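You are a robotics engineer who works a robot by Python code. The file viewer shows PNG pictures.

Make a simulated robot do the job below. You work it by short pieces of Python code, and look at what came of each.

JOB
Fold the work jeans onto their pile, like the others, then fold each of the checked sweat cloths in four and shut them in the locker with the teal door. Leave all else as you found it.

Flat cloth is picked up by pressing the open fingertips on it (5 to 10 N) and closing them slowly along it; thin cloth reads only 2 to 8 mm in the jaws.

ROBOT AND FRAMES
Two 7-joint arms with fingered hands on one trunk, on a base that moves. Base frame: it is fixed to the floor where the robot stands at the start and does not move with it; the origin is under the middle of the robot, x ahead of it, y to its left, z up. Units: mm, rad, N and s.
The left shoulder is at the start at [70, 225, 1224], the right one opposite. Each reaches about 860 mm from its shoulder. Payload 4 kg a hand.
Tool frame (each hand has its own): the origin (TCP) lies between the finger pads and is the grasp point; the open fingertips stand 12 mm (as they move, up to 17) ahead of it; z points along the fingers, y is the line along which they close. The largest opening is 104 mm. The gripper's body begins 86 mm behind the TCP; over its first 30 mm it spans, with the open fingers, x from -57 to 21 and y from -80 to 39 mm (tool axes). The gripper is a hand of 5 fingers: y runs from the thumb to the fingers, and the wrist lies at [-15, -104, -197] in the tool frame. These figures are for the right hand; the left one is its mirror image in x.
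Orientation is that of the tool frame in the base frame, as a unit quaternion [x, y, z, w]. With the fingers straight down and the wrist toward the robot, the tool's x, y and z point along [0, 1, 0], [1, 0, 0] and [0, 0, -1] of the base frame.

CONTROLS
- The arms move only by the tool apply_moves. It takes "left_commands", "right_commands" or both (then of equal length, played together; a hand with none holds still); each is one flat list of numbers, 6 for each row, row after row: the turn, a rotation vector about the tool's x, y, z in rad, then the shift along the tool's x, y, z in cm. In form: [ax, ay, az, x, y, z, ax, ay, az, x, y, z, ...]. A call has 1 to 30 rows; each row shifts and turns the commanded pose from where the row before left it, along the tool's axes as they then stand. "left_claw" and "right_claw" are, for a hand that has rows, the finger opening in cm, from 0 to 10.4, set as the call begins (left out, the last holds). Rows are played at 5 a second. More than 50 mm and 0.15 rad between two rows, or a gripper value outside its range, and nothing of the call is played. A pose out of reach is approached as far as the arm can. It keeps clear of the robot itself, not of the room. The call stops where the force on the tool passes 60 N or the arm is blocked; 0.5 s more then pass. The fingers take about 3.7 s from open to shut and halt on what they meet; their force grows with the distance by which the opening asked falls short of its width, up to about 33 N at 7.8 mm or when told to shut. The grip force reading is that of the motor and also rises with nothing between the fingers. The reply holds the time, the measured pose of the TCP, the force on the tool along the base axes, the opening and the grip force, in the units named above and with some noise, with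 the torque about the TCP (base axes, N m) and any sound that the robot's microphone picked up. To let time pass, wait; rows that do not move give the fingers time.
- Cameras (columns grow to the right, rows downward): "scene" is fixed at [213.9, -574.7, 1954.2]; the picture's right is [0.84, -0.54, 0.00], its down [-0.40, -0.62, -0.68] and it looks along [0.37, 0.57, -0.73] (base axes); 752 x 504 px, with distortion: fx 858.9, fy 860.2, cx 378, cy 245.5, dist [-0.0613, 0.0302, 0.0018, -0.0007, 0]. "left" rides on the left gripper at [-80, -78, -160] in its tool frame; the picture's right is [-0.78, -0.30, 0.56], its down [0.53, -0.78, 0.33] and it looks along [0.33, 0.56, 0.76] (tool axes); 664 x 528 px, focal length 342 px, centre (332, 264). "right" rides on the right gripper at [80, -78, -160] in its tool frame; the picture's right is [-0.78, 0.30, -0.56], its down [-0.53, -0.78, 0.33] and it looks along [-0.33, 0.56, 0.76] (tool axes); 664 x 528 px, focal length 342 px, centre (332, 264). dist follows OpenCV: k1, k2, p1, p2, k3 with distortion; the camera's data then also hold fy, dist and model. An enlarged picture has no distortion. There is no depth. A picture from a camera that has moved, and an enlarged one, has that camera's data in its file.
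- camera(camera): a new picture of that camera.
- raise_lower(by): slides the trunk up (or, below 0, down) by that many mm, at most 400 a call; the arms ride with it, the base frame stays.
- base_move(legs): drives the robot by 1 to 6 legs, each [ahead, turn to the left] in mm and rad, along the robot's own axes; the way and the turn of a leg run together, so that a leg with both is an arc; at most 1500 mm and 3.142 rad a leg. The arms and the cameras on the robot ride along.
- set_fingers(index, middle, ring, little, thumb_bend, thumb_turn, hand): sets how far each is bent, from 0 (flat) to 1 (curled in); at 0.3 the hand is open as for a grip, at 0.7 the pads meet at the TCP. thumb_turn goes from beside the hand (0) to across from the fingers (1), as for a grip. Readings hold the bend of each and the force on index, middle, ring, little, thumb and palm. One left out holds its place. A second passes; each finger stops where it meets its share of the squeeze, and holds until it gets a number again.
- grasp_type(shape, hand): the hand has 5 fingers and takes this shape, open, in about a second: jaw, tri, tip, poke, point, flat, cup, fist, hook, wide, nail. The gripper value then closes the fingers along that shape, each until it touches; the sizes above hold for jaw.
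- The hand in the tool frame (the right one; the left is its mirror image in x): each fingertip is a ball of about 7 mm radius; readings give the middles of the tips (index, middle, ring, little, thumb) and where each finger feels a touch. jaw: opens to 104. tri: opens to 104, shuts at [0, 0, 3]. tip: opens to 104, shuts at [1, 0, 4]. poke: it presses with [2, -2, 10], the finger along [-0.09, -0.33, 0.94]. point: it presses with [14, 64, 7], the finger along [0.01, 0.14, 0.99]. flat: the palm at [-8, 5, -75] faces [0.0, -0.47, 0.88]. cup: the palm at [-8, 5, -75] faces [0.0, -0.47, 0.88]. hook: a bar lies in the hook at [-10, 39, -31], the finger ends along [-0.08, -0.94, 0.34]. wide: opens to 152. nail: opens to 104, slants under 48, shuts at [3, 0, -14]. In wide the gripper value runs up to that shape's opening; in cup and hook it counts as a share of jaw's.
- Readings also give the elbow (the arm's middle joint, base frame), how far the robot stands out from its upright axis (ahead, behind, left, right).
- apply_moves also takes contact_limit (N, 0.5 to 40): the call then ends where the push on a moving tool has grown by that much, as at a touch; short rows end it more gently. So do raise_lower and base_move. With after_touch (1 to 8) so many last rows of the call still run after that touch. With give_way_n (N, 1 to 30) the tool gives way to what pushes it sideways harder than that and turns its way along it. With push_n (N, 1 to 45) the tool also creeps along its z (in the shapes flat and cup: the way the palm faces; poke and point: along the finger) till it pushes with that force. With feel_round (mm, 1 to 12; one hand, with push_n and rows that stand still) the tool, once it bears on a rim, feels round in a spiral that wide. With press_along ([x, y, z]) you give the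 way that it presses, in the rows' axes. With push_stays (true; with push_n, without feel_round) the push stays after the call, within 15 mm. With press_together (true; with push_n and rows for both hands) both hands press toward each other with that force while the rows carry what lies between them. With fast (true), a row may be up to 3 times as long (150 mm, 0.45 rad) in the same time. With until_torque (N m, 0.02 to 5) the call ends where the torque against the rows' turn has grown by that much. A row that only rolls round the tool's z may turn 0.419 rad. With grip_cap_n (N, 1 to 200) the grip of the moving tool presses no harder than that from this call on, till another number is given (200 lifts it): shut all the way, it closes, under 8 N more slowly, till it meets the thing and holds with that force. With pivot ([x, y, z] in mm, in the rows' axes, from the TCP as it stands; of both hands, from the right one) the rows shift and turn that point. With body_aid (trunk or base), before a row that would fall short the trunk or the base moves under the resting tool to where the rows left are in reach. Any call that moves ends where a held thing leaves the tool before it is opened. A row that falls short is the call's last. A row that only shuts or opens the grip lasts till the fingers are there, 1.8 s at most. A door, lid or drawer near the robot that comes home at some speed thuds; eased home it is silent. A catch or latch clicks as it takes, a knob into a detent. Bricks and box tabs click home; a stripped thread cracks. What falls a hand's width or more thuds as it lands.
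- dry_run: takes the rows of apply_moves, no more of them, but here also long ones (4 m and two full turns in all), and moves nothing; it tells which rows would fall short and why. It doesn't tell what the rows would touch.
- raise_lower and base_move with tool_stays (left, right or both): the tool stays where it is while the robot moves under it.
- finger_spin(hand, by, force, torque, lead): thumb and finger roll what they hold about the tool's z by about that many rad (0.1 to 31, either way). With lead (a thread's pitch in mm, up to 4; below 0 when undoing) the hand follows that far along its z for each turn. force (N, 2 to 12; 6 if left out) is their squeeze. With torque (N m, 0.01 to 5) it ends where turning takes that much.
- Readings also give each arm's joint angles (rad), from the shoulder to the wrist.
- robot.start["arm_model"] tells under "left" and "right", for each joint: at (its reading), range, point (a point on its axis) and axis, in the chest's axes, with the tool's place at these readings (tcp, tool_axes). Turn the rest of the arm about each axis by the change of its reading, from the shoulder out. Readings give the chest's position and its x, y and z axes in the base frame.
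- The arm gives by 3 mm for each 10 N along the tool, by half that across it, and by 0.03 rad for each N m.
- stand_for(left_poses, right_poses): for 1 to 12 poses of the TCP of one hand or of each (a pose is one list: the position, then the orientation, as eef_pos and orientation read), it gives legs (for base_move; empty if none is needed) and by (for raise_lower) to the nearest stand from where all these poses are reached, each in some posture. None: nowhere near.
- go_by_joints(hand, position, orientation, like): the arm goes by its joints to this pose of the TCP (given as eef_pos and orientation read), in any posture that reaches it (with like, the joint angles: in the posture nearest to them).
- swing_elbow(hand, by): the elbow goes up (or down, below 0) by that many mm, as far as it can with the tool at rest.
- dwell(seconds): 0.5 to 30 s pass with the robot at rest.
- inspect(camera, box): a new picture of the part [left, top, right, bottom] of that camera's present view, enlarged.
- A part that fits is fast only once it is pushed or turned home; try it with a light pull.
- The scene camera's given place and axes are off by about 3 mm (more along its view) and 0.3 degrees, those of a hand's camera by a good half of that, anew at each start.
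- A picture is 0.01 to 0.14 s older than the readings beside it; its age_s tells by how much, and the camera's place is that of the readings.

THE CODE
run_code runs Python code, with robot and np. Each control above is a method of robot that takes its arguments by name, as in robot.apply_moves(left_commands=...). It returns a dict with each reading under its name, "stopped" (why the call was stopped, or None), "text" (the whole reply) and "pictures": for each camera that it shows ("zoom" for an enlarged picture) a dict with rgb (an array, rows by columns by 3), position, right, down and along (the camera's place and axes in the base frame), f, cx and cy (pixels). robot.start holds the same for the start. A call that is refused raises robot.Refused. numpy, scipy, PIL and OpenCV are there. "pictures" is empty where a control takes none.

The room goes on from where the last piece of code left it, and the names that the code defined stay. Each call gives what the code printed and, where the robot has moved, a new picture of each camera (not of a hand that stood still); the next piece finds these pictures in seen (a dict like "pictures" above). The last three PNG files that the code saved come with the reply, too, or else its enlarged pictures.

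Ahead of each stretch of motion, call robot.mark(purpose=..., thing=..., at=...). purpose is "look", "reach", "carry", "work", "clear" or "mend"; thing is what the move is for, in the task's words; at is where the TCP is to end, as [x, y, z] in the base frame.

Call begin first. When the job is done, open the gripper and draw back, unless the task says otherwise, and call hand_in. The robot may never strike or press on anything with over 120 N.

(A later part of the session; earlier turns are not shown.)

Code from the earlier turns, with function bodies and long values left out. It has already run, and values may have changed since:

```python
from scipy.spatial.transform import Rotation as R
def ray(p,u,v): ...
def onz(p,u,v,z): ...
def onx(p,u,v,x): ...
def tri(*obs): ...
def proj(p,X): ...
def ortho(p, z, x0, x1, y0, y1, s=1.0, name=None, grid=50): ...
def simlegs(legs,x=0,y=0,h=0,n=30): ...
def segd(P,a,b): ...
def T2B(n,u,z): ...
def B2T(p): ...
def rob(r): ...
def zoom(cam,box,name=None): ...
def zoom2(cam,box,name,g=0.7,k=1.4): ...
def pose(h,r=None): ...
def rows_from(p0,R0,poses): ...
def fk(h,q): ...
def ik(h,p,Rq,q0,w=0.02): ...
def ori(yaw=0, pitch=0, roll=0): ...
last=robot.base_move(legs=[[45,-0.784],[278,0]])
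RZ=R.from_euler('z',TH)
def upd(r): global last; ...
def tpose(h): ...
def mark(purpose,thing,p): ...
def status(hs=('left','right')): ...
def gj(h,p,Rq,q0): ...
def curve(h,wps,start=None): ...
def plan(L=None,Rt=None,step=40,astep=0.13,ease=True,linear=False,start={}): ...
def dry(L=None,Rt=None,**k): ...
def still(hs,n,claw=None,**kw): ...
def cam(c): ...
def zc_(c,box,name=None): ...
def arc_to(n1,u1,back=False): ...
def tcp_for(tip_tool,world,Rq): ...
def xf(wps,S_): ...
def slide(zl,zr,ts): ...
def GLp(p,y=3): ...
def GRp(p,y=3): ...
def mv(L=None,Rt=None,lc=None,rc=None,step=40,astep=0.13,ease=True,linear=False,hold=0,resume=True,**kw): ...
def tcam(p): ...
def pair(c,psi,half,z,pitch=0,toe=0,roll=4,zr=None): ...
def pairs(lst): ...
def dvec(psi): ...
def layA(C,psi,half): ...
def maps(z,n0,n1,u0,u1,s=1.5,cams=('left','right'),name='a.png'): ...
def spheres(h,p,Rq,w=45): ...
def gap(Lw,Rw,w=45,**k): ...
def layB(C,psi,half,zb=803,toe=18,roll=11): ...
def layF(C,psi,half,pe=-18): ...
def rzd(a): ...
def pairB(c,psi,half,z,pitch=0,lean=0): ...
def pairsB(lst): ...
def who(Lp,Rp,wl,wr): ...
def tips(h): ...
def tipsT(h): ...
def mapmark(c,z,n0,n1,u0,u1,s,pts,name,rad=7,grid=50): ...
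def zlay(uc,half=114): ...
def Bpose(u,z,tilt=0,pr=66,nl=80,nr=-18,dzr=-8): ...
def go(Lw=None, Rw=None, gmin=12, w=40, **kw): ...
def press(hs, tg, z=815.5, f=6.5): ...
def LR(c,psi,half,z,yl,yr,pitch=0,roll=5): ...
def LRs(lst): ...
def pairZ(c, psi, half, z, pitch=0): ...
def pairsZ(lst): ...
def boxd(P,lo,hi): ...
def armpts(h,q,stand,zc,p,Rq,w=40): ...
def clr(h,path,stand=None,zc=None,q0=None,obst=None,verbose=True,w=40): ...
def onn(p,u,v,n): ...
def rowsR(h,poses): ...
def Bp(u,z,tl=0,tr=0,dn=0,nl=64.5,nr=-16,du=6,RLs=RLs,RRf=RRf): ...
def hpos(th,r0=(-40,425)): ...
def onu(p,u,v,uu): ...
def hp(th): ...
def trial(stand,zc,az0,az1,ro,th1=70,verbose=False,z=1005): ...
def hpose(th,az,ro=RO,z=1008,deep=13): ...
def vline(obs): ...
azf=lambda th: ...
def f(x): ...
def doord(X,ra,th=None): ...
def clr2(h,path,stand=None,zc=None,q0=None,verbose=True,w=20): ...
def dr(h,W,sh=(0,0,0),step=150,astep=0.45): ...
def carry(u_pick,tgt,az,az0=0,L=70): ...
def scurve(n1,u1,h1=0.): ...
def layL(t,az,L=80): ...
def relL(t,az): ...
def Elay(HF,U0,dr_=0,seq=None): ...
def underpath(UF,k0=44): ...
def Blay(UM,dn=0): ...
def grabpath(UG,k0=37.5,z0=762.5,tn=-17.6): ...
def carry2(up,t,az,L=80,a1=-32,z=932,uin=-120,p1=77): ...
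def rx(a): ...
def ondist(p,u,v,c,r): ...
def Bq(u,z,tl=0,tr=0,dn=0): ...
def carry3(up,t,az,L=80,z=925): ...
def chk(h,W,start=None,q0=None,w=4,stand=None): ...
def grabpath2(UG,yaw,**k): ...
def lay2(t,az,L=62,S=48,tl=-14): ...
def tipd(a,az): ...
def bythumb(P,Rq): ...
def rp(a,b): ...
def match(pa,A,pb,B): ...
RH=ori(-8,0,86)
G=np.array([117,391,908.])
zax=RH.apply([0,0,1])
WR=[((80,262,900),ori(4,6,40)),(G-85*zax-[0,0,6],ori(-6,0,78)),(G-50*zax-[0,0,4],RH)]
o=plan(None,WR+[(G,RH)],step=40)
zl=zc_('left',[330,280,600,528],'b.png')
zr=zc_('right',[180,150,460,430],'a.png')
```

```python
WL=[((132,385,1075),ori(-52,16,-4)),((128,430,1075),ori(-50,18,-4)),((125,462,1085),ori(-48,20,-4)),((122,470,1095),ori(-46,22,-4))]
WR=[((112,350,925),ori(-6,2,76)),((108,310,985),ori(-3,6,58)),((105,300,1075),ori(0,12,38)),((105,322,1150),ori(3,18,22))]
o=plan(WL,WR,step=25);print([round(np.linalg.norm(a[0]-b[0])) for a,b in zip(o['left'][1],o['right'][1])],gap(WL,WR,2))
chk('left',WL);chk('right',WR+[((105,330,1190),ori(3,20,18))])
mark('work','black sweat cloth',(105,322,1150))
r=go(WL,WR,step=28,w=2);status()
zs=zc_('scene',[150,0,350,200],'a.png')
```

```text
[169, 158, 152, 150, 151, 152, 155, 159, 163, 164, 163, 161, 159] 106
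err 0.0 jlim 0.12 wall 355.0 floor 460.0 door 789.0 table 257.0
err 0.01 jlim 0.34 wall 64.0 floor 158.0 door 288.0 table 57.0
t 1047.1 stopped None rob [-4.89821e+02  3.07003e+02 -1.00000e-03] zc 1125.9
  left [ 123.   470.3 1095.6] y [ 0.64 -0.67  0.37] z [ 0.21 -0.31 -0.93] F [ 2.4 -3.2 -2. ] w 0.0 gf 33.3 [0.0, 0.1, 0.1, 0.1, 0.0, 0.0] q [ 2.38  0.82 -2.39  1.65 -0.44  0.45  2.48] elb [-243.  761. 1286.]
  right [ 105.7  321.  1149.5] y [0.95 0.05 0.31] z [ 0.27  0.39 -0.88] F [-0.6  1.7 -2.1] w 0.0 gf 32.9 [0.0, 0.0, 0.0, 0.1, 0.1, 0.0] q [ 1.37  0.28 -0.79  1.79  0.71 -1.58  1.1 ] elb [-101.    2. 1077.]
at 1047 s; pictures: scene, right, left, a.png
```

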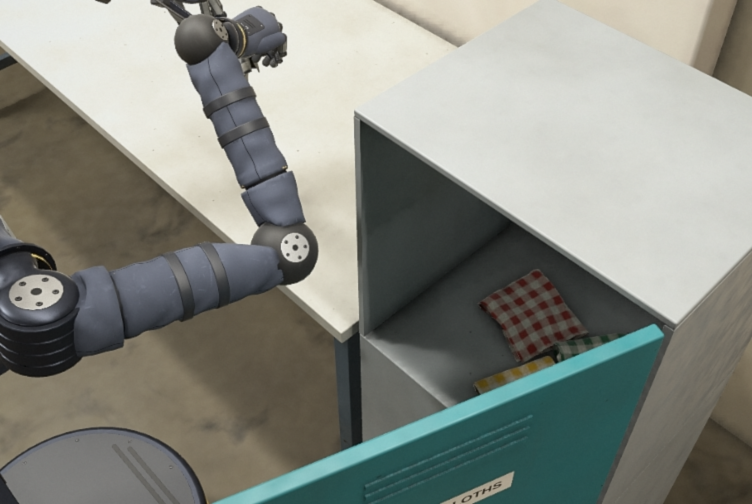

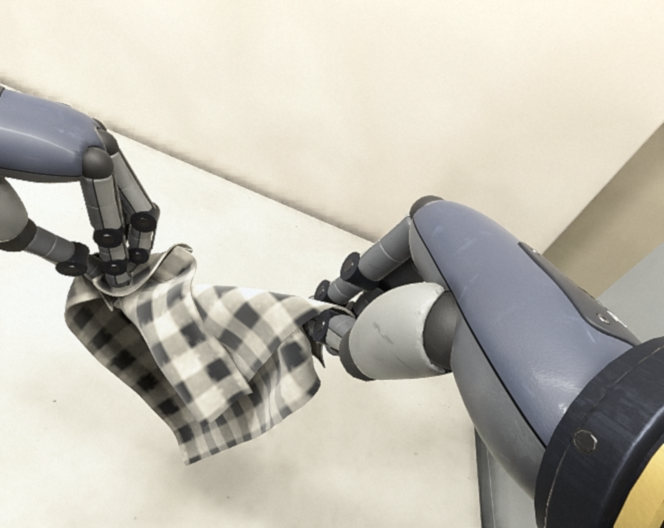

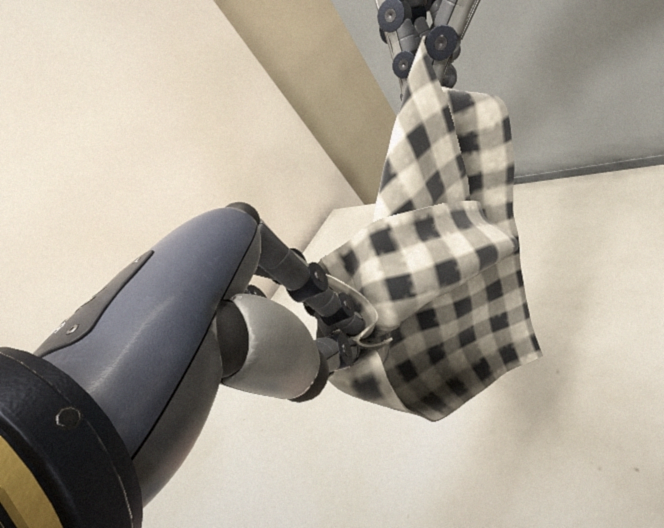

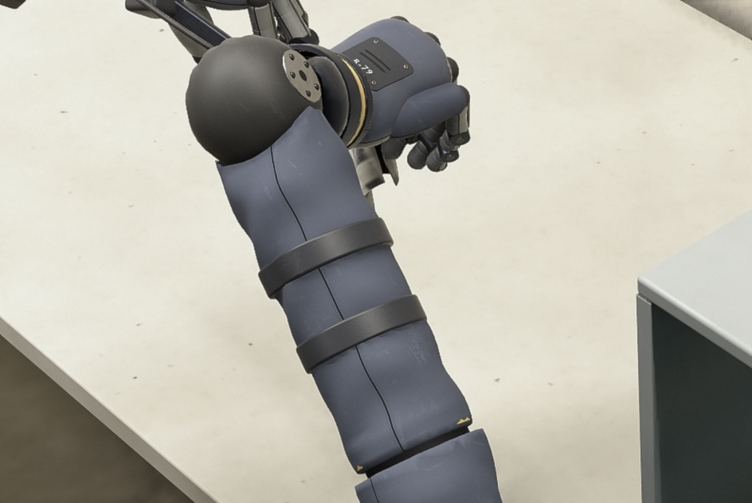

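```python
mark('work','black sweat cloth',(105,325,1190))
r=still(['left'],5,claw=40)
r=go([((112,500,1085),ori(-40,22,-10)),((95,535,1040),ori(-25,22,-25))],[((105,323,1172),ori(3,19,20)),((105,325,1190),ori(3,20,18))],step=20,w=40);status()
pl=cam('left');pr=cam('right')
```

```text
t 1051.1 stopped None rob [-4.89801e+02  3.07101e+02 -1.00000e-03] zc 1125.9
  left [  94.4  534.4 1039.6] y [ 0.84 -0.39  0.37] z [ 0.12 -0.53 -0.84] F [ 0.1 -2.2  0.7] w 40.3 gf 0.2 [0.0, 0.1, 0.0, 0.0, 0.1, 0.0] q [ 2.35  1.08 -2.48  1.76 -0.35  0.39  2.56] elb [-286.  815. 1232.]
  right [ 104.6  325.  1189.8] y [0.94 0.05 0.34] z [ 0.31  0.33 -0.89] F [-1.9  0.5 -2. ] w 0.0 gf 33.1 [0.0, 0.1, 0.0, 0.0, 0.0, 0.0] q [ 1.49  0.23 -0.8   1.72  0.71 -1.65  1.06] elb [ -94.   18. 1113.]
at 1052 s; pictures: scene, right, left
```

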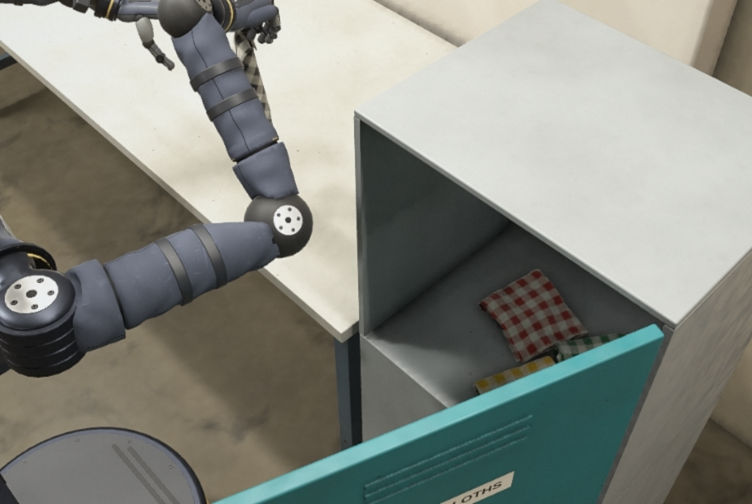

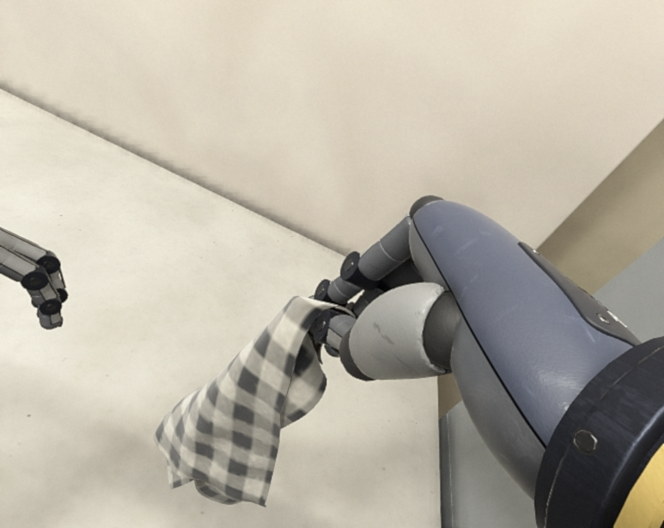

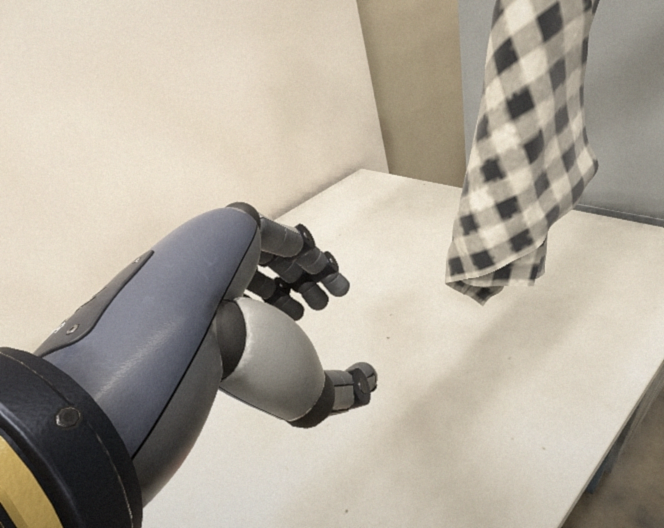

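```python
import time
time.sleep(1.5)
zl=zc_('left',[400,60,640,320],'a.png');zr=zc_('right',[130,280,360,528],'b.png');zs=zc_('scene',[210,10,330,150],'c.png')
```

```text
at 1056 s; pictures: a.png, b.png, c.png
```

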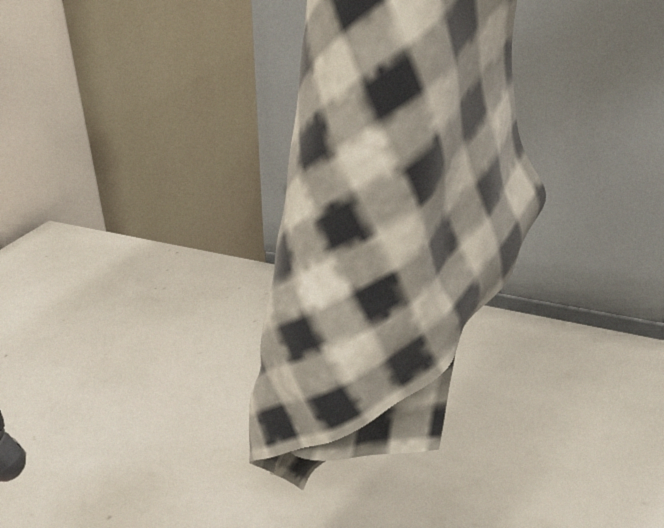

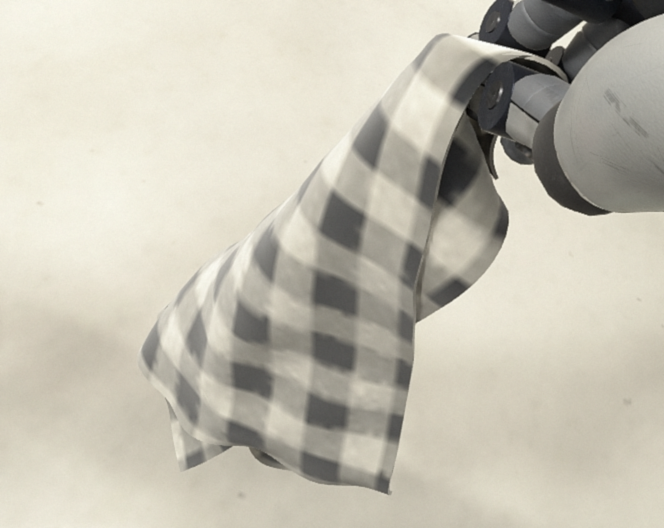

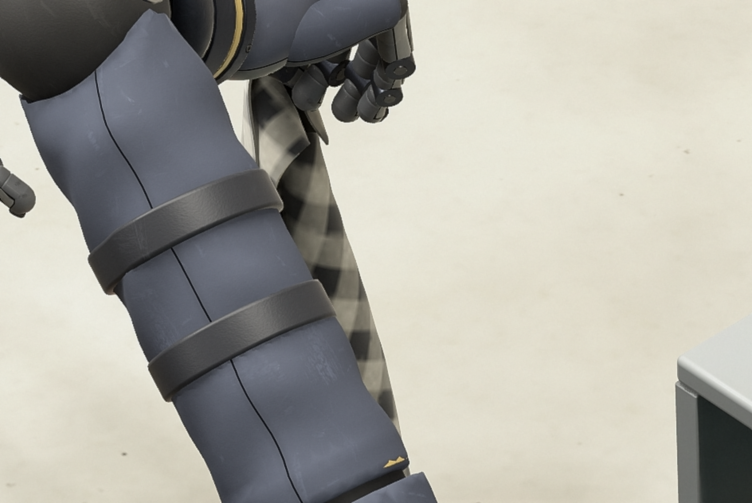

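```python
for nm,a,b in (('side',(390,492),(545,200)),('bottom',(183,470),(303,488)),('u-turn',(140,362),(250,460)),('other',(265,462),(440,448))):
    print(nm,tri((zr,*a),(zl,*b)))
print('hem edge');match(zr,[(360,488),(320,481),(280,462),(240,446),(200,440),(165,400)],zl,[(545,200),(522,240),(500,285),(465,322),(452,360),(400,402),(350,436),(300,450),(250,460)])
print('sliver edge');match(zr,[(400,430),(410,370),(415,300),(428,230)],zl,[(545,195),(520,145),(510,100),(514,0),(520,-100)])
```

```text
side (array([  64. ,  294.9, 1036. ]), [0.8, 0.8])
bottom (array([ 93.3, 373.5, 922.5]), [17.0, 17.0])
u-turn (array([103.2, 407.6, 963.8]), [9.7, 9.7])
other (array([ 78.7, 335.9, 940. ]), [7.6, 7.6])
hem edge
(360, 488) [484. 302.] (array([ 76.3, 299.5, 991.5]), [0.0, 0.0])
(320, 481) [487. 299.] (array([  69.2,  316.2, 1003.7]), [0.0, 0.0])
(280, 462) [434. 374.] (array([ 78.6, 331.8, 973.5]), [0.1, 0.1])
(240, 446) [420. 386.] (array([ 76.1, 349.2, 979.6]), [0.1, 0.1])
(200, 440) [422. 384.] (array([ 68.8, 363.7, 992.5]), [0.0, 0.0])
(165, 400) [363. 427.] (array([ 79.3, 384.4, 981.2]), [0.0, 0.0])
sliver edge
(400, 430) [517. 131.] (array([  72.8,  303. , 1064.1]), [0.0, 0.0])
(410, 370) [513.  31.] (array([  75.3,  311.5, 1099.7]), [0.0, 0.0])
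(415, 300) [ 520. -100.] (array([  74.7,  321.8, 1137.4]), [0.5, 0.5])
(428, 230) [ 520. -100.] (array([  82.1,  324.2, 1142.1]), [9.6, 9.6])
at 1056 s; pictures: none, as the robot has not moved
```

```python
zl0=zc_('left',[430,170,610,320],'b.png')
PLg=np.array([25,470,965.]);RLg_=ori(38,0,-84)
q,out=clr2('left',[(PLg,RLg_)],q0=[0.3,0.3,-0.5,1.9,0.5,-0.4,1.0],w=40)
qlike=q
o=plan([((60,510,1000),ori(5,12,-55)),(PLg,RLg_)],None,step=30)
q,out=clr2('left',o['left'][1],w=40)
print(robot.dry_run(left_commands=o['left'][0])['text'][:500])
```

```text
[ 25. 470. 965.] 0.0 0.0 [-0.12  0.17  0.03  2.34  0.42 -0.74  1.34] elb [-437.  587.  801.] wall 460 floor 488 door 789 table 110
[  91.  532. 1035.] 0.0 0.0 [ 2.33  1.09 -2.48  1.78 -0.32  0.35  2.58] elb [-289.  818. 1228.] wall 527 floor 580 door 789 table 211
[  84.  528. 1027.] 0.0 0.0 [ 2.32  1.12 -2.5   1.83 -0.29  0.27  2.63] elb [-295.  824. 1219.] wall 525 floor 575 door 789 table 203
[  77.  523. 1019.] 0.0 0.0 [ 2.3   1.16 -2.5   1.89 -0.24  0.19  2.67] elb [-301.  829. 1209.] wall 523 floor 570 door 789 table 196
[  70.  518. 1011.] 0.0 0.0 [ 2.26  1.19 -2.49  1.95 -0.2   0.11  2.71] elb [-307.  834. 1198.] wall 521 floor 563 door 789 table 186
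[  64.  513. 1004.] 0.0 0.0 [ 2.21  1.23 -2.46  2.   -0.16  0.03  2.74] elb [-312.  839. 1186.] wall 518 floor 554 door 789 table 174
[ 57. 508. 997.] 0.0 0.0 [ 2.07  1.29 -2.34  2.06 -0.17 -0.07  2.79] elb [-319.  845. 1165.] wall 511 floor 544 door 789 table 163
[ 51. 502. 991.] 0.0 0.0 [ 1.85  1.33 -2.16  2.13 -0.32 -0.21  2.96] elb [-326.  849. 1142.] wall 502 floor 534 door 789 table 153
[ 45. 495. 984.] 0.0 0.0 [ 1.46  1.36 -1.8   2.19 -0.34 -0.34  2.97] elb [-332.  850. 1111.] wall 493 floor 523 door 789 table 143
[ 39. 488. 978.] 0.0 0.0 [ 0.98  1.34 -1.36  2.25 -0.36 -0.48  2.97] elb [-337.  848. 1076.] wall 483 floor 513 door 789 table 134
[ 33. 481. 973.] 0.0 0.0 [ 0.63  1.26 -1.05  2.29 -0.4  -0.6   2.97] elb [-343.  841. 1038.] wall 474 floor 503 door 789 table 125
[ 28. 474. 967.] 0.0 0.0 [ 0.42  1.16 -0.88  2.32 -0.45 -0.72  2.97] elb [-349.  828.  998.] wall 465 floor 493 door 789 table 116
[ 25. 470. 965.] 0.0 0.0 [ 0.35  1.1  -0.83  2.34 -0.48 -0.78  2.97] elb [-352.  820.  978.] wall 460 floor 488 door 789 table 110
every row is in reach
left fingertips at the last pose, as now bent (base frame): [[597.0, 674.0, 971.0], [596.0, 676.0, 954.0], [592.0, 679.0, 937.0], [583.0, 689.0, 924.0], [560.0, 633.0, 965.0]]
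at 1056 s; pictures: scene, b.png
```

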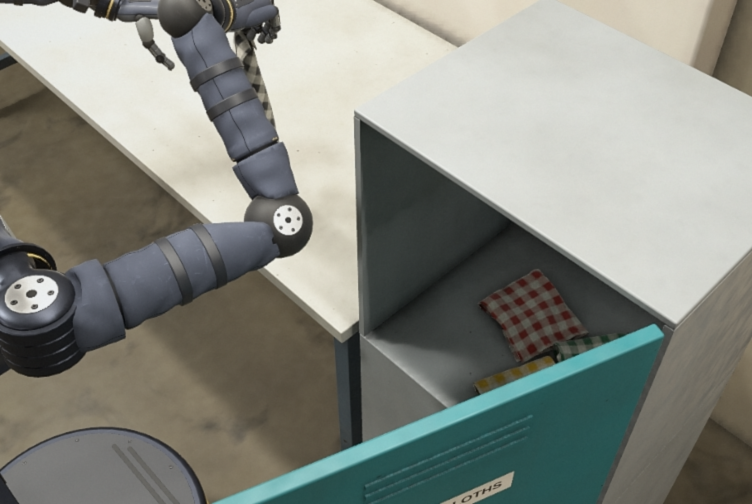

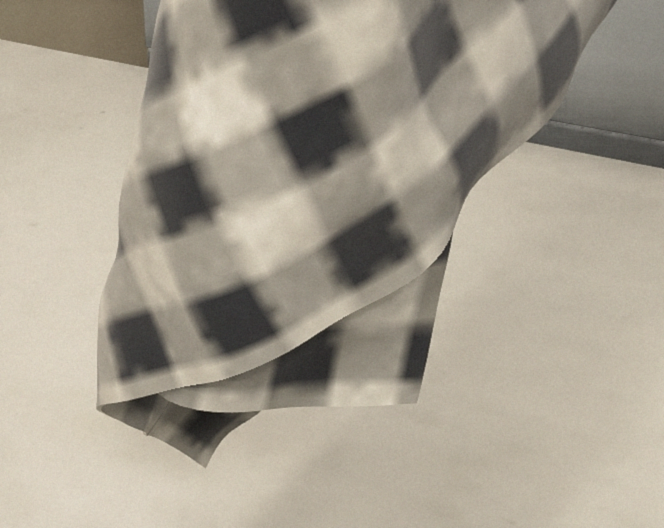

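```python
print(last["right joints allow a turn about the tool's z of"])
PLg=np.array([30,465,960.]);RLg_=ori(42,0,-84)
q,out=clr2('left',[(PLg,RLg_)],q0=[0.2,0.55,-0.4,2.2,0.2,-0.7,1.9],w=40)
mark('reach','black sweat cloth',(90,335,945))
r=upd(robot.go_by_joints(hand='left',position=[float(v) for v in T2B(*PLg)],orientation=[float(v) for v in (RZ*RLg_).as_quat()],like=[float(v) for v in q]))
status()
pl=cam('left');print(proj(pl,[[80,335,940],[90,370,860]]).round())
```

```text
[2.094, -2.618]
[ 30. 465. 960.] 0.0 0.0 [-0.09  0.44 -0.19  2.34 -0.04 -0.68  1.95] elb [-426.  668.  825.] wall 453 floor 480 door 789 table 105
t 1060.4 stopped None rob [-4.89821e+02  3.07003e+02 -1.00000e-03] zc 1126.1
  left [ 29.9 464.6 960.1] y [0.74 0.67 0.01] z [ 0.67 -0.74 -0.11] F [ 2.4 -2.6  1.2] w 40.3 gf 0.1 [0.0, 0.1, 0.1, 0.1, 0.0, 0.0] q [ 0.43  1.07 -0.95  2.34 -0.52 -0.92  2.99] elb [-333.  812.  974.]
  right [ 104.4  325.3 1190.3] y [0.94 0.05 0.34] z [ 0.31  0.33 -0.89] F [-0.7  0.5 -1.7] w 0.0 gf 33.0 [0.1, 0.0, 0.0, 0.0, 0.0, 0.1] q [ 1.49  0.23 -0.8   1.72  0.71 -1.65  1.06] elb [ -94.   18. 1114.]
[[445. 421. 265.]
 [343. 421. 302.]]
at 1061 s; pictures: scene, left
```

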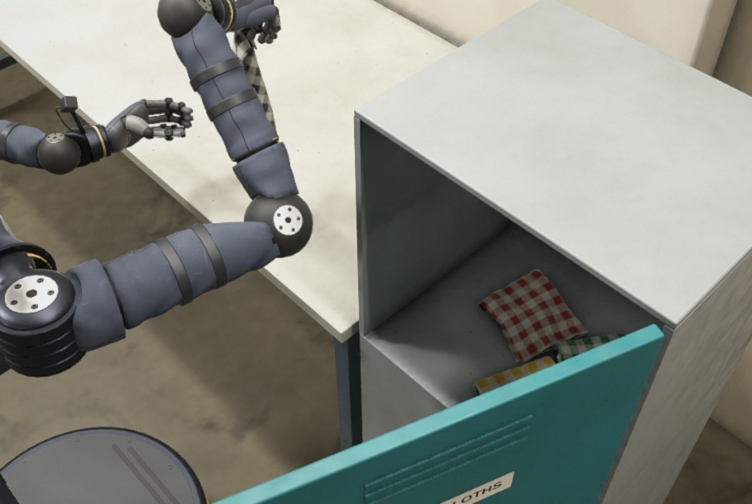

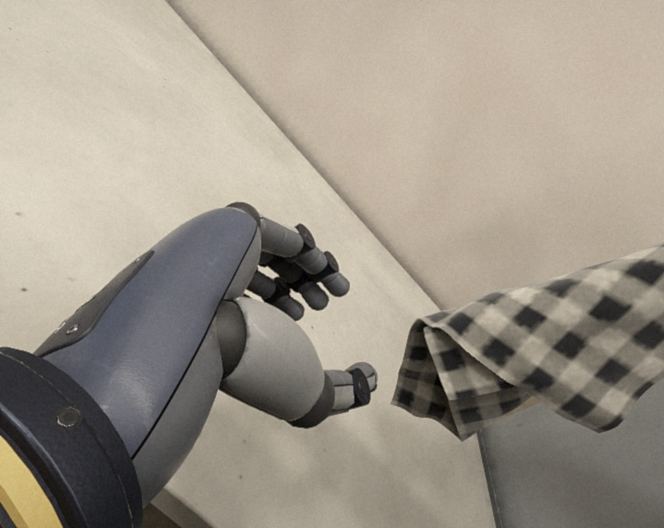

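```python
zl1=zc_('left',[375,285,595,460],'a.png')
zs=zc_('scene',[235,70,305,135],'b.png')
```

```text
at 1064 s; pictures: a.png, b.png
```

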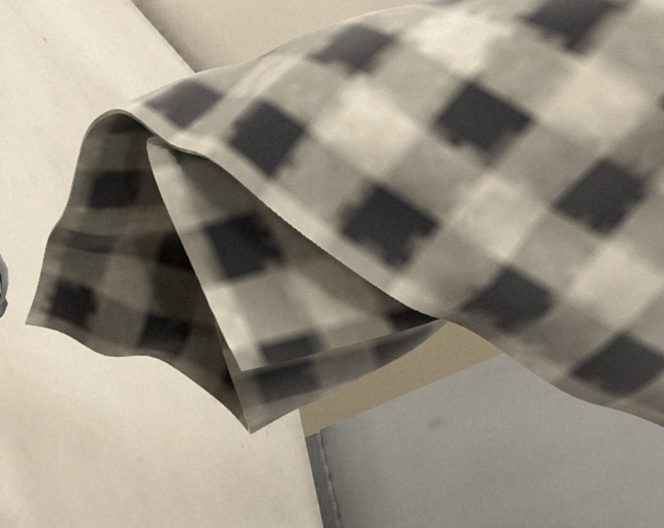

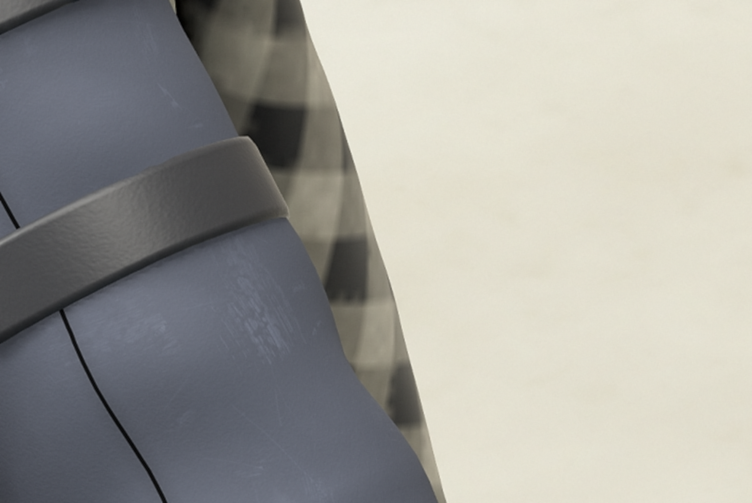

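```python
print(zl0['position'].round(),zl1['position'].round())
for nm,a,b in (('C1',(417,402),(243,370)),('C0',(207,466),(26,322)),('uturn',(98,407),(115,110)),('flapsq',(303,360),(243,245)),('flap sliver',(418,352),(286,348)),('flap left',(160,395),(148,140)),('front sq',(372,245),(388,227)),('front sq2',(238,317),(265,138))):
    print(nm,tri((zl0,*a),(zl1,*b)))
for a in ((252,432),(300,410),(400,355)):
    o,d=ray(zl1,*a);print(a,[(o+d*t).round() for t in (270,290,310,330)])
```

```text
[ -32.  590. 1177.] [-128.  525. 1056.]
C1 (array([ 65. , 360.3, 960.1]), [4.5, 4.5])
C0 (array([132.4, 347.2, 884.3]), [0.6, 0.6])
uturn (array([123.8, 401.2, 958.1]), [3.0, 3.0])
flapsq (array([ 84.9, 374.3, 973.4]), [4.0, 4.0])
flap sliver (array([ 67.9, 357.2, 970.9]), [3.5, 3.5])
flap left (array([109.5, 395.8, 964.9]), [2.6, 2.6])
front sq (array([  74.4,  368.5, 1005.7]), [3.3, 3.3])
front sq2 (array([ 91.7, 390.9, 993.7]), [2.8, 2.8])
(252, 432) [array([ 53., 350., 959.]), array([ 66., 337., 952.]), array([ 80., 324., 944.]), array([ 93., 312., 937.])]
(300, 410) [array([ 56., 348., 970.]), array([ 70., 335., 963.]), array([ 83., 321., 957.]), array([ 97., 308., 951.])]
(400, 355) [array([ 62., 344., 994.]), array([ 77., 331., 989.]), array([ 91., 318., 984.]), array([105., 304., 980.])]
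at 1064 s; pictures: none, as the robot has not moved
```

```python
zr=zc_('right',[140,420,290,528],'a.png')
pR,qR=tpose('right')
for a in (-35,-50,-65):
    for extra in (0,15):
        W=[(pR+[0,0,0],R.from_euler('z',a,degrees=True)*ori(3,20-extra,18-extra))]
        o=plan(None,W,step=30);q,out=clr2('right',o['right'][1],verbose=False,w=2)
        print(a,extra,q.round(2),out[:,0].max().round(1),robot.dry_run(right_commands=o['right'][0])['text'][:60].replace('\n',' '))
```

```text
-35 0 [ 1.77  0.11 -1.17  1.57  0.64 -1.98  1.66] 0.0 every row is in reach right fingertips at the last pose, as 
-35 15 [ 1.96 -0.   -1.3   1.15  1.04 -1.98  1.51] 0.0 every row is in reach right fingertips at the last pose, as 
-50 0 [ 2.02  0.03 -1.49  1.4   0.95 -1.98  1.97] 0.0 every row is in reach right fingertips at the last pose, as 
-50 15 [ 2.09 -0.1  -1.55  0.98  1.27 -1.98  1.71] 0.0 every row is in reach right fingertips at the last pose, as 
-65 0 [ 2.18 -0.13 -1.75  1.17  1.23 -1.98  2.15] 0.0 every row is in reach right fingertips at the last pose, as 
-65 15 [ 2.2  -0.25 -1.85  0.72  1.56 -1.98  1.83] 0.0 every row is in reach right fingertips at the last pose, as
at 1064 s; pictures: scene, a.png
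```

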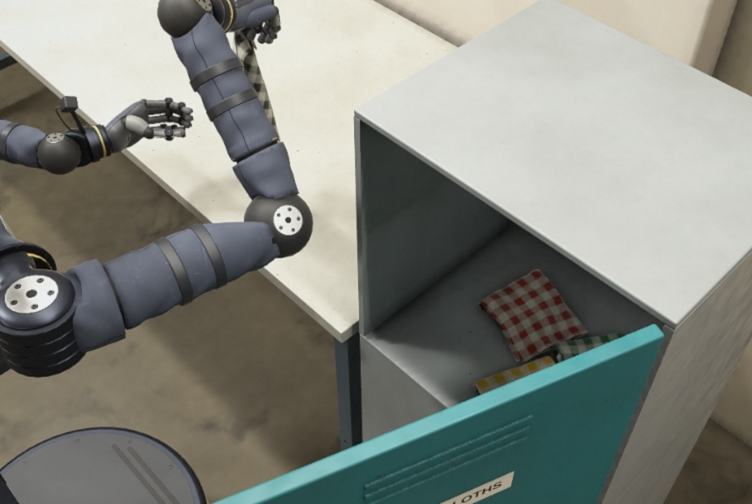

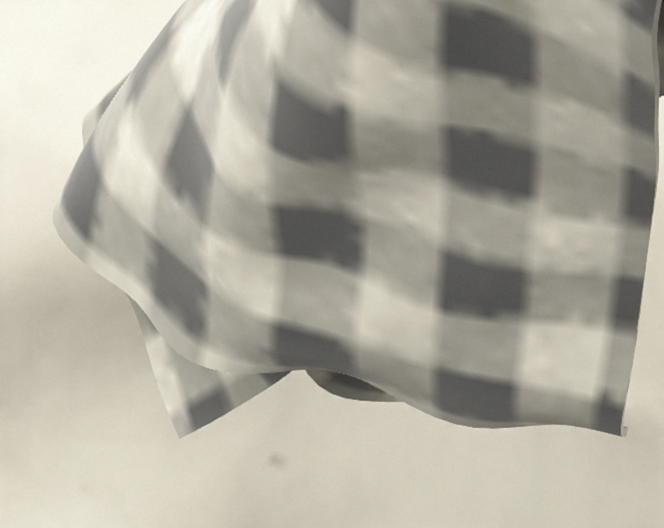

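```python
print('C1',tri((zr,180,437),(zl1,243,370)),'sliver',tri((zr,210,405),(zl1,286,348)))
print('uturn',tri((zr,83,130),(zl1,115,110)))
match(zr,[(310,378),(335,397),(365,401),(400,402)],zl1,[(180,350),(215,395),(252,432),(300,410),(400,355),(445,322)])
print('flap edge');match(zr,[(250,395),(290,372)],zl1,[(243,370),(320,355),(380,338),(440,320)])
print('flap hem');match(zr,[(160,380),(132,300)],zl1,[(243,370),(200,270),(165,195),(148,140)])
print('front hem');match(zr,[(55,215),(130,297),(175,352),(230,372)],zl1,[(130,115),(200,155),(280,218),(360,282),(440,320),(500,350)])
```

```text
C1 (array([ 62.9, 358.2, 963.3]), [0.6, 0.6]) sliver (array([ 66.6, 355.6, 973.4]), [0.6, 0.6])
uturn (array([103.3, 407.7, 966.8]), [1.1, 1.1])
(310, 378) [198. 374.] (array([ 87.2, 340.9, 940.9]), [0.0, 0.0])
(335, 397) [214. 394.] (array([ 86. , 334.3, 940.8]), [0.0, 0.0])
(365, 401) [225. 405.] (array([ 87.8, 328.1, 939.9]), [0.0, 0.0])
(400, 402) [236. 416.] (array([ 90.7, 321. , 938.4]), [0.0, 0.0])
flap edge
(250, 395) [434. 322.] (array([  62.1,  349.4, 1004.4]), [0.2, 0.2])
(290, 372) [438. 321.] (array([  67.4,  344.6, 1004. ]), [0.5, 0.5])
flap hem
(160, 380) [220. 317.] (array([ 69.7, 367.2, 964.7]), [0.0, 0.0])
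(132, 300) [191. 251.] (array([ 79. , 379.6, 966.7]), [0.0, 0.0])
front hem
(55, 215) [200. 155.] (array([ 81.2, 399. , 983.9]), [0.0, 0.0])
(130, 297) [293. 228.] (array([ 71.8, 377.8, 991.7]), [0.0, 0.0])
(175, 352) [351. 275.] (array([ 65.8, 365.3, 996.4]), [0.1, 0.1])
(230, 372) [399. 301.] (array([  65.1,  354.7, 1000.8]), [0.1, 0.1])
at 1064 s; pictures: none, as the robot has not moved
```

```python
def turned(X,a,g1):
    return np.array(g1)+R.from_euler('z',a,degrees=True).apply(np.array(X,float)-pR)
for a,g1 in ((-50,(104,335,1190)),(-50,(100,350,1190)),(-55,(95,335,1190))):
  for azl in (-15,-25,-35):
    Gp=turned((73,370,975),a,g1);Ro=ori(90+azl,0,-86);fd=np.array([np.cos(np.radians(52+a)),np.sin(np.radians(52+a)),0])
    WR=[(np.array(g1)*0.5+pR*0.5,R.from_euler('z',a/2,degrees=True)*qR),(np.array(g1,float),R.from_euler('z',a,degrees=True)*qR)]
    WL=[((38,430,965),ori(55,0,-85)),(Gp-55*fd,Ro)]
    o=plan(WL+[(Gp,Ro)],WR+WR[-1:],step=30)
    d=robot.dry_run(left_commands=o['left'][0],right_commands=o['right'][0])
    ql,ol=clr2('left',o['left'][1],verbose=False,w=36);qr,or_=clr2('right',o['right'][1],verbose=False,w=2)
    print(a,g1,azl,Gp.round(),ql.round(2),ol[:,0].max().round(1),qr.round(2),gap(WL+[(Gp,Ro)],WR+WR[-1:],36),[l[:110] for l in d['text'].split('\n') if 'fingertips' not in l][:2])
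```

```text
-50 (104, 335, 1190) -15 [118. 388. 975.] [ 0.63  0.28 -1.01  1.9  -0.79 -1.59  2.72] 0.0 [ 2.02  0.   -1.49  1.38  0.94 -1.98  1.97] 155 ['every row is in reach']
-50 (104, 335, 1190) -25 [118. 388. 975.] [ 0.62  0.4  -1.01  1.99 -0.67 -1.43  2.74] 0.0 [ 2.02  0.   -1.49  1.38  0.94 -1.98  1.97] 157 ['every row is in reach']
-50 (104, 335, 1190) -35 [118. 388. 975.] [ 0.63  0.53 -1.    2.04 -0.55 -1.23  2.77] 0.0 [ 2.02  0.   -1.49  1.38  0.94 -1.98  1.97] 161 ['every row is in reach']
-50 (100, 350, 1190) -15 [114. 403. 975.] [ 0.62  0.32 -1.    1.95 -0.78 -1.59  2.72] 0.0 [ 2.03 -0.04 -1.5   1.34  0.95 -1.98  1.98] 155 ['every row is in reach']
-50 (100, 350, 1190) -25 [114. 403. 975.] [ 0.61  0.45 -1.    2.03 -0.66 -1.42  2.74] 0.0 [ 2.03 -0.04 -1.5   1.34  0.95 -1.98  1.98] 157 ['every row is in reach']
-50 (100, 350, 1190) -35 [114. 403. 975.] [ 0.62  0.58 -0.99  2.07 -0.54 -1.22  2.78] 0.0 [ 2.03 -0.04 -1.5   1.34  0.95 -1.98  1.98] 161 ['every row is in reach']
-55 (95, 335, 1190) -15 [114. 386. 975.] [ 0.62  0.27 -1.02  1.92 -0.8  -1.6   2.71] 0.0 [ 2.1  -0.04 -1.6   1.34  1.08 -1.98  2.08] 153 ['every row is in reach']
-55 (95, 335, 1190) -25 [114. 386. 975.] [ 0.62  0.4  -1.01  2.   -0.68 -1.44  2.73] 0.0 [ 2.1  -0.04 -1.6   1.34  1.08 -1.98  2.08] 156 ['every row is in reach']
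-55 (95, 335, 1190) -35 [114. 386. 975.] [ 0.63  0.53 -1.01  2.05 -0.56 -1.24  2.76] 0.0 [ 2.1  -0.04 -1.6   1.34  1.08 -1.98  2.08] 159 ['every row is in reach']
at 1064 s; pictures: scene
```

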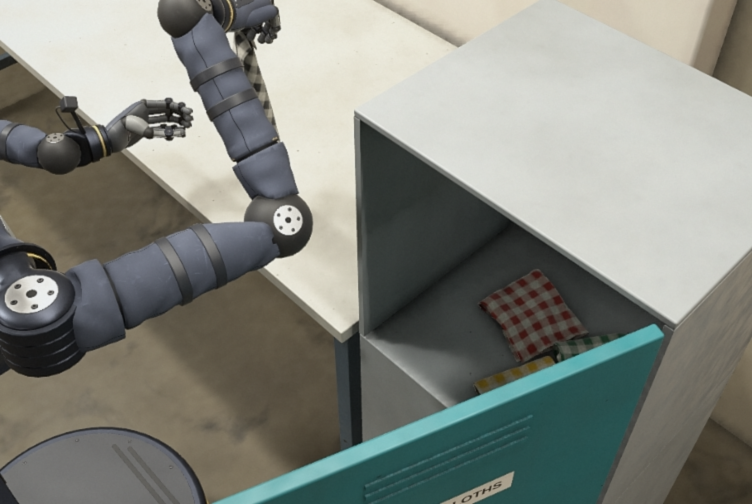

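```python
a=-50;g1=(104,335,1190);azl=-15
Gp=turned((73,370,974),a,g1);Ro=ori(90+azl,0,-86);fd=np.array([np.cos(np.radians(52+a)),np.sin(np.radians(52+a)),0])
WR=[(np.array(g1)*0.5+pR*0.5,R.from_euler('z',a/2,degrees=True)*qR),(np.array(g1,float),R.from_euler('z',a,degrees=True)*qR)]
WL=[((38,430,965),ori(57,0,-85)),(Gp-62*fd,Ro)]
mark('reach','black sweat cloth',tuple(Gp))
r=go(WL,WR,lc=34,step=14,astep=0.08,w=36);time.sleep(2.5);status();print(tipsT('left').round())
pl=cam('left');pr=cam('right');c1=turned((63,358,963),a,g1);print(c1.round(),proj(pl,c1).round(),proj(pr,c1).round())
u1=proj(pl,c1)[0];u2=proj(pr,c1)[0]
zl=zc_('left',[u1[0]-110,u1[1]-100,u1[0]+110,u1[1]+75],'a.png');zr=zc_('right',[u2[0]-70,min(u2[1]-70,418),u2[0]+70,min(528,u2[1]+40)],'b.png')
```

```text
t 1066.7 stopped None rob [-4.89821e+02  3.07003e+02 -1.00000e-03] zc 1126.1
  left [ 56.2 385.4 974.4] y [ 0.26  0.96 -0.01] z [ 0.96 -0.26 -0.07] F [ 1.6 -0.8  0.1] w 32.8 gf 0.0 [0.0, 0.0, 0.1, 0.0, 0.0, 0.1] q [ 0.41  0.23 -0.95  2.1  -0.97 -1.6   2.58] elb [-276.  588.  833.]
  right [ 104.1  334.2 1189.6] y [ 0.64 -0.69  0.35] z [ 0.45 -0.03 -0.89] F [-1.   0.5 -1.8] w 0.0 gf 32.8 [0.0, 0.0, 0.0, 0.1, 0.0, 0.1] q [ 2.05 -0.01 -1.53  1.37  0.98 -1.96  2.  ] elb [-126.  101. 1279.]
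[[ 66. 407. 979.]
 [ 66. 408. 963.]
 [ 60. 410. 947.]
 [ 49. 415. 932.]
 [ 52. 361. 975.]]
[102. 388. 963.] [[359. 329. 236.]] [[180. 512. 288.]]
at 1068 s; pictures: scene, right, left, a.png, b.png
```

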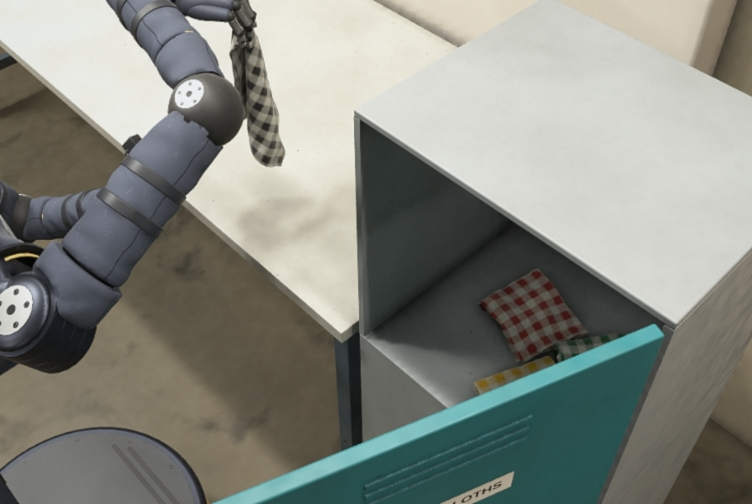

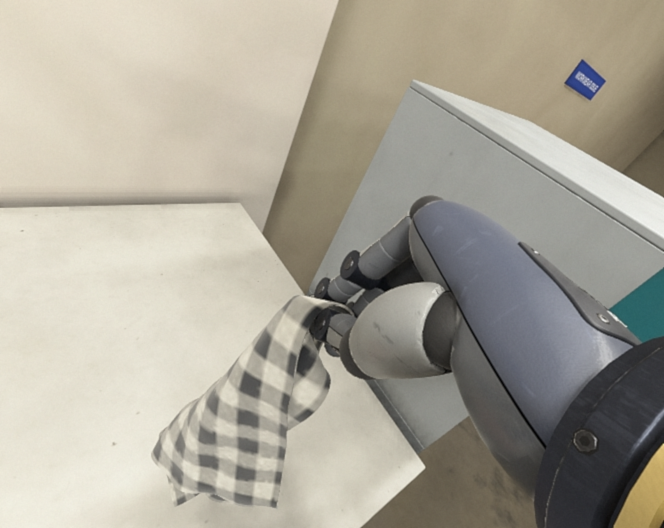

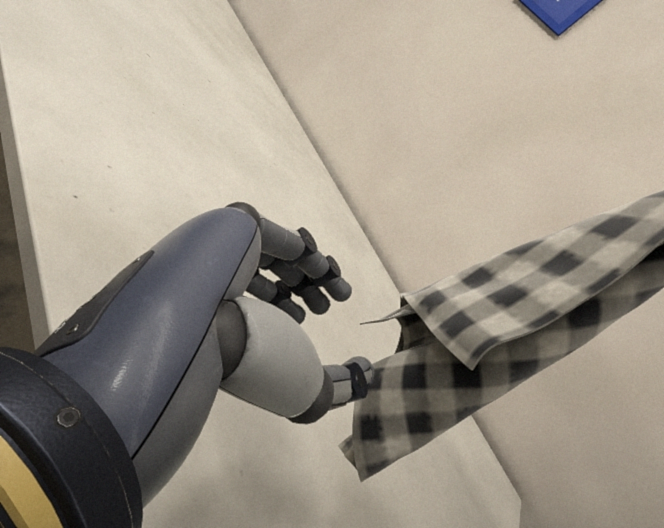

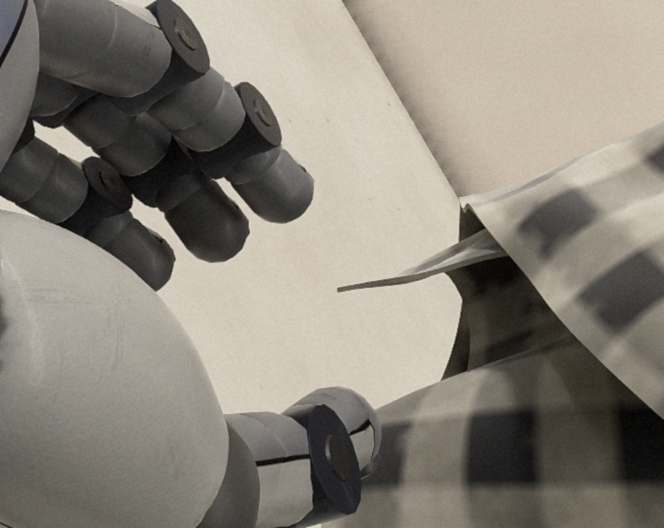

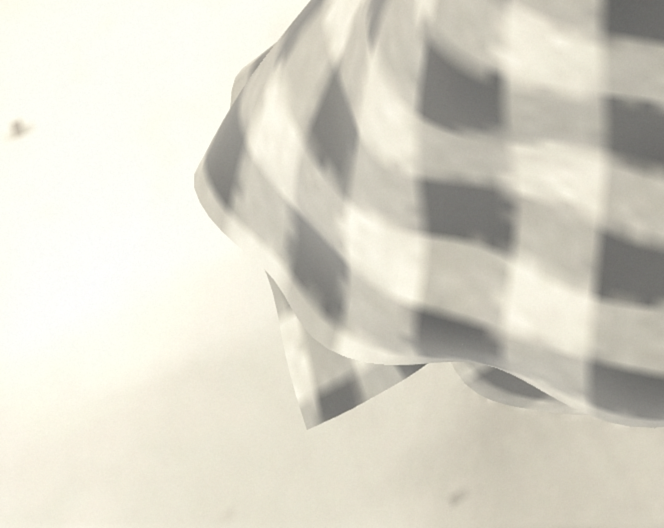

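```python
print('C1',tri((zl,338,290),(zr,308,428)),proj(pl,turned((64,295,1036),a,g1)).round())
zl2=zc_('left',[370,190,664,424],'a.png');zl3=zc_('left',[320,330,520,490],'b.png')
print('bulge',tri((pl,473,370),(pr,277,507)))
```

```text
C1 (array([107.6, 390.6, 962.9]), [0.3, 0.3]) [[480. 343. 152.]]
bulge (array([  57.9,  337.3, 1025.9]), [0.2, 0.2])
at 1068 s; pictures: a.png, b.png
```

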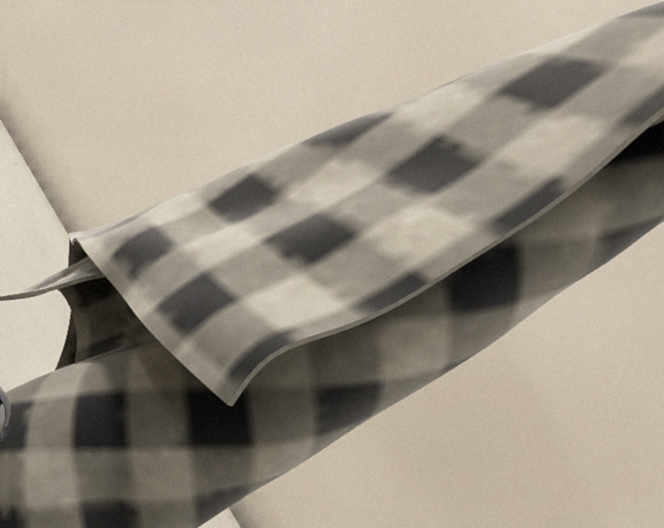

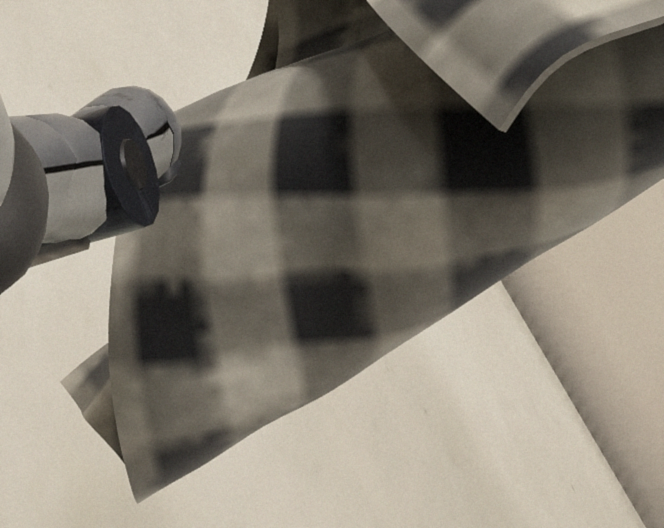

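```python
Gp=np.array([122,392.5,973.5])
r=mv([(Gp-[30,3,0],Ro),(Gp,Ro)],None,step=16);print(tipsT('left').round())
zl=zc_('left',[250,220,470,420],'b.png')
```

```text
[[131. 415. 978.]
 [131. 416. 962.]
 [126. 418. 946.]
 [114. 423. 931.]
 [117. 369. 974.]]
at 1069 s; pictures: scene, left, b.png
```

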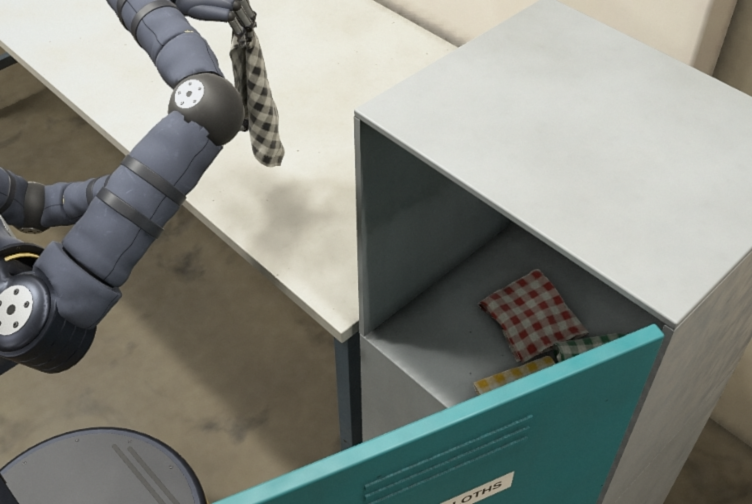

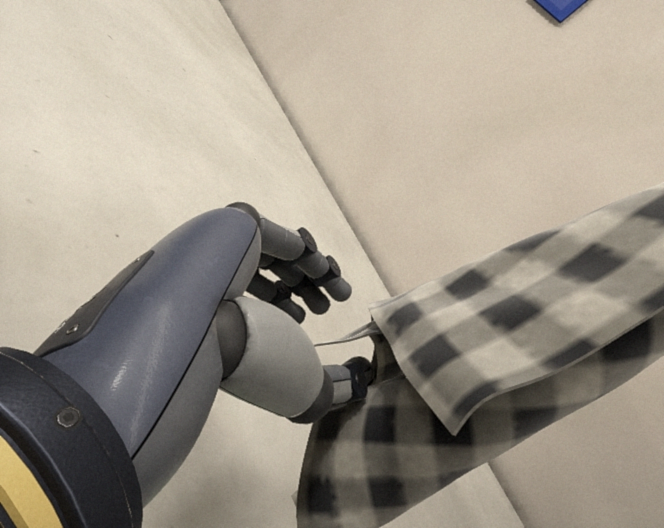

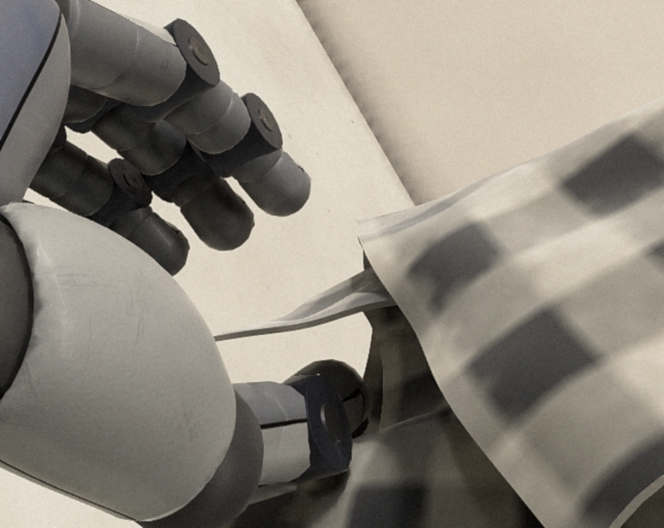

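```python
r=still(['left'],7,claw=0);status(['left'])
zl=zc_('left',[250,220,470,420],'b.png')
print('span',np.linalg.norm(tpose('left')[0]-tpose('right')[0]).round())
```

```text
t 1072.6 stopped None rob [-4.89821e+02  3.07003e+02 -1.00000e-03] zc 1126.2
  left [121.8 393.1 973.2] y [ 0.26  0.97 -0.  ] z [ 0.96 -0.26 -0.07] F [ 1.6 -1.4 -1.4] w 0.0 gf 33.1 [0.0, 0.0, 0.0, 0.0, 0.0, 0.1] q [ 0.51  0.21 -0.87  1.91 -0.88 -1.48  2.63] elb [-247.  584.  848.]
span 225.0
at 1073 s; pictures: scene, left, b.png
```

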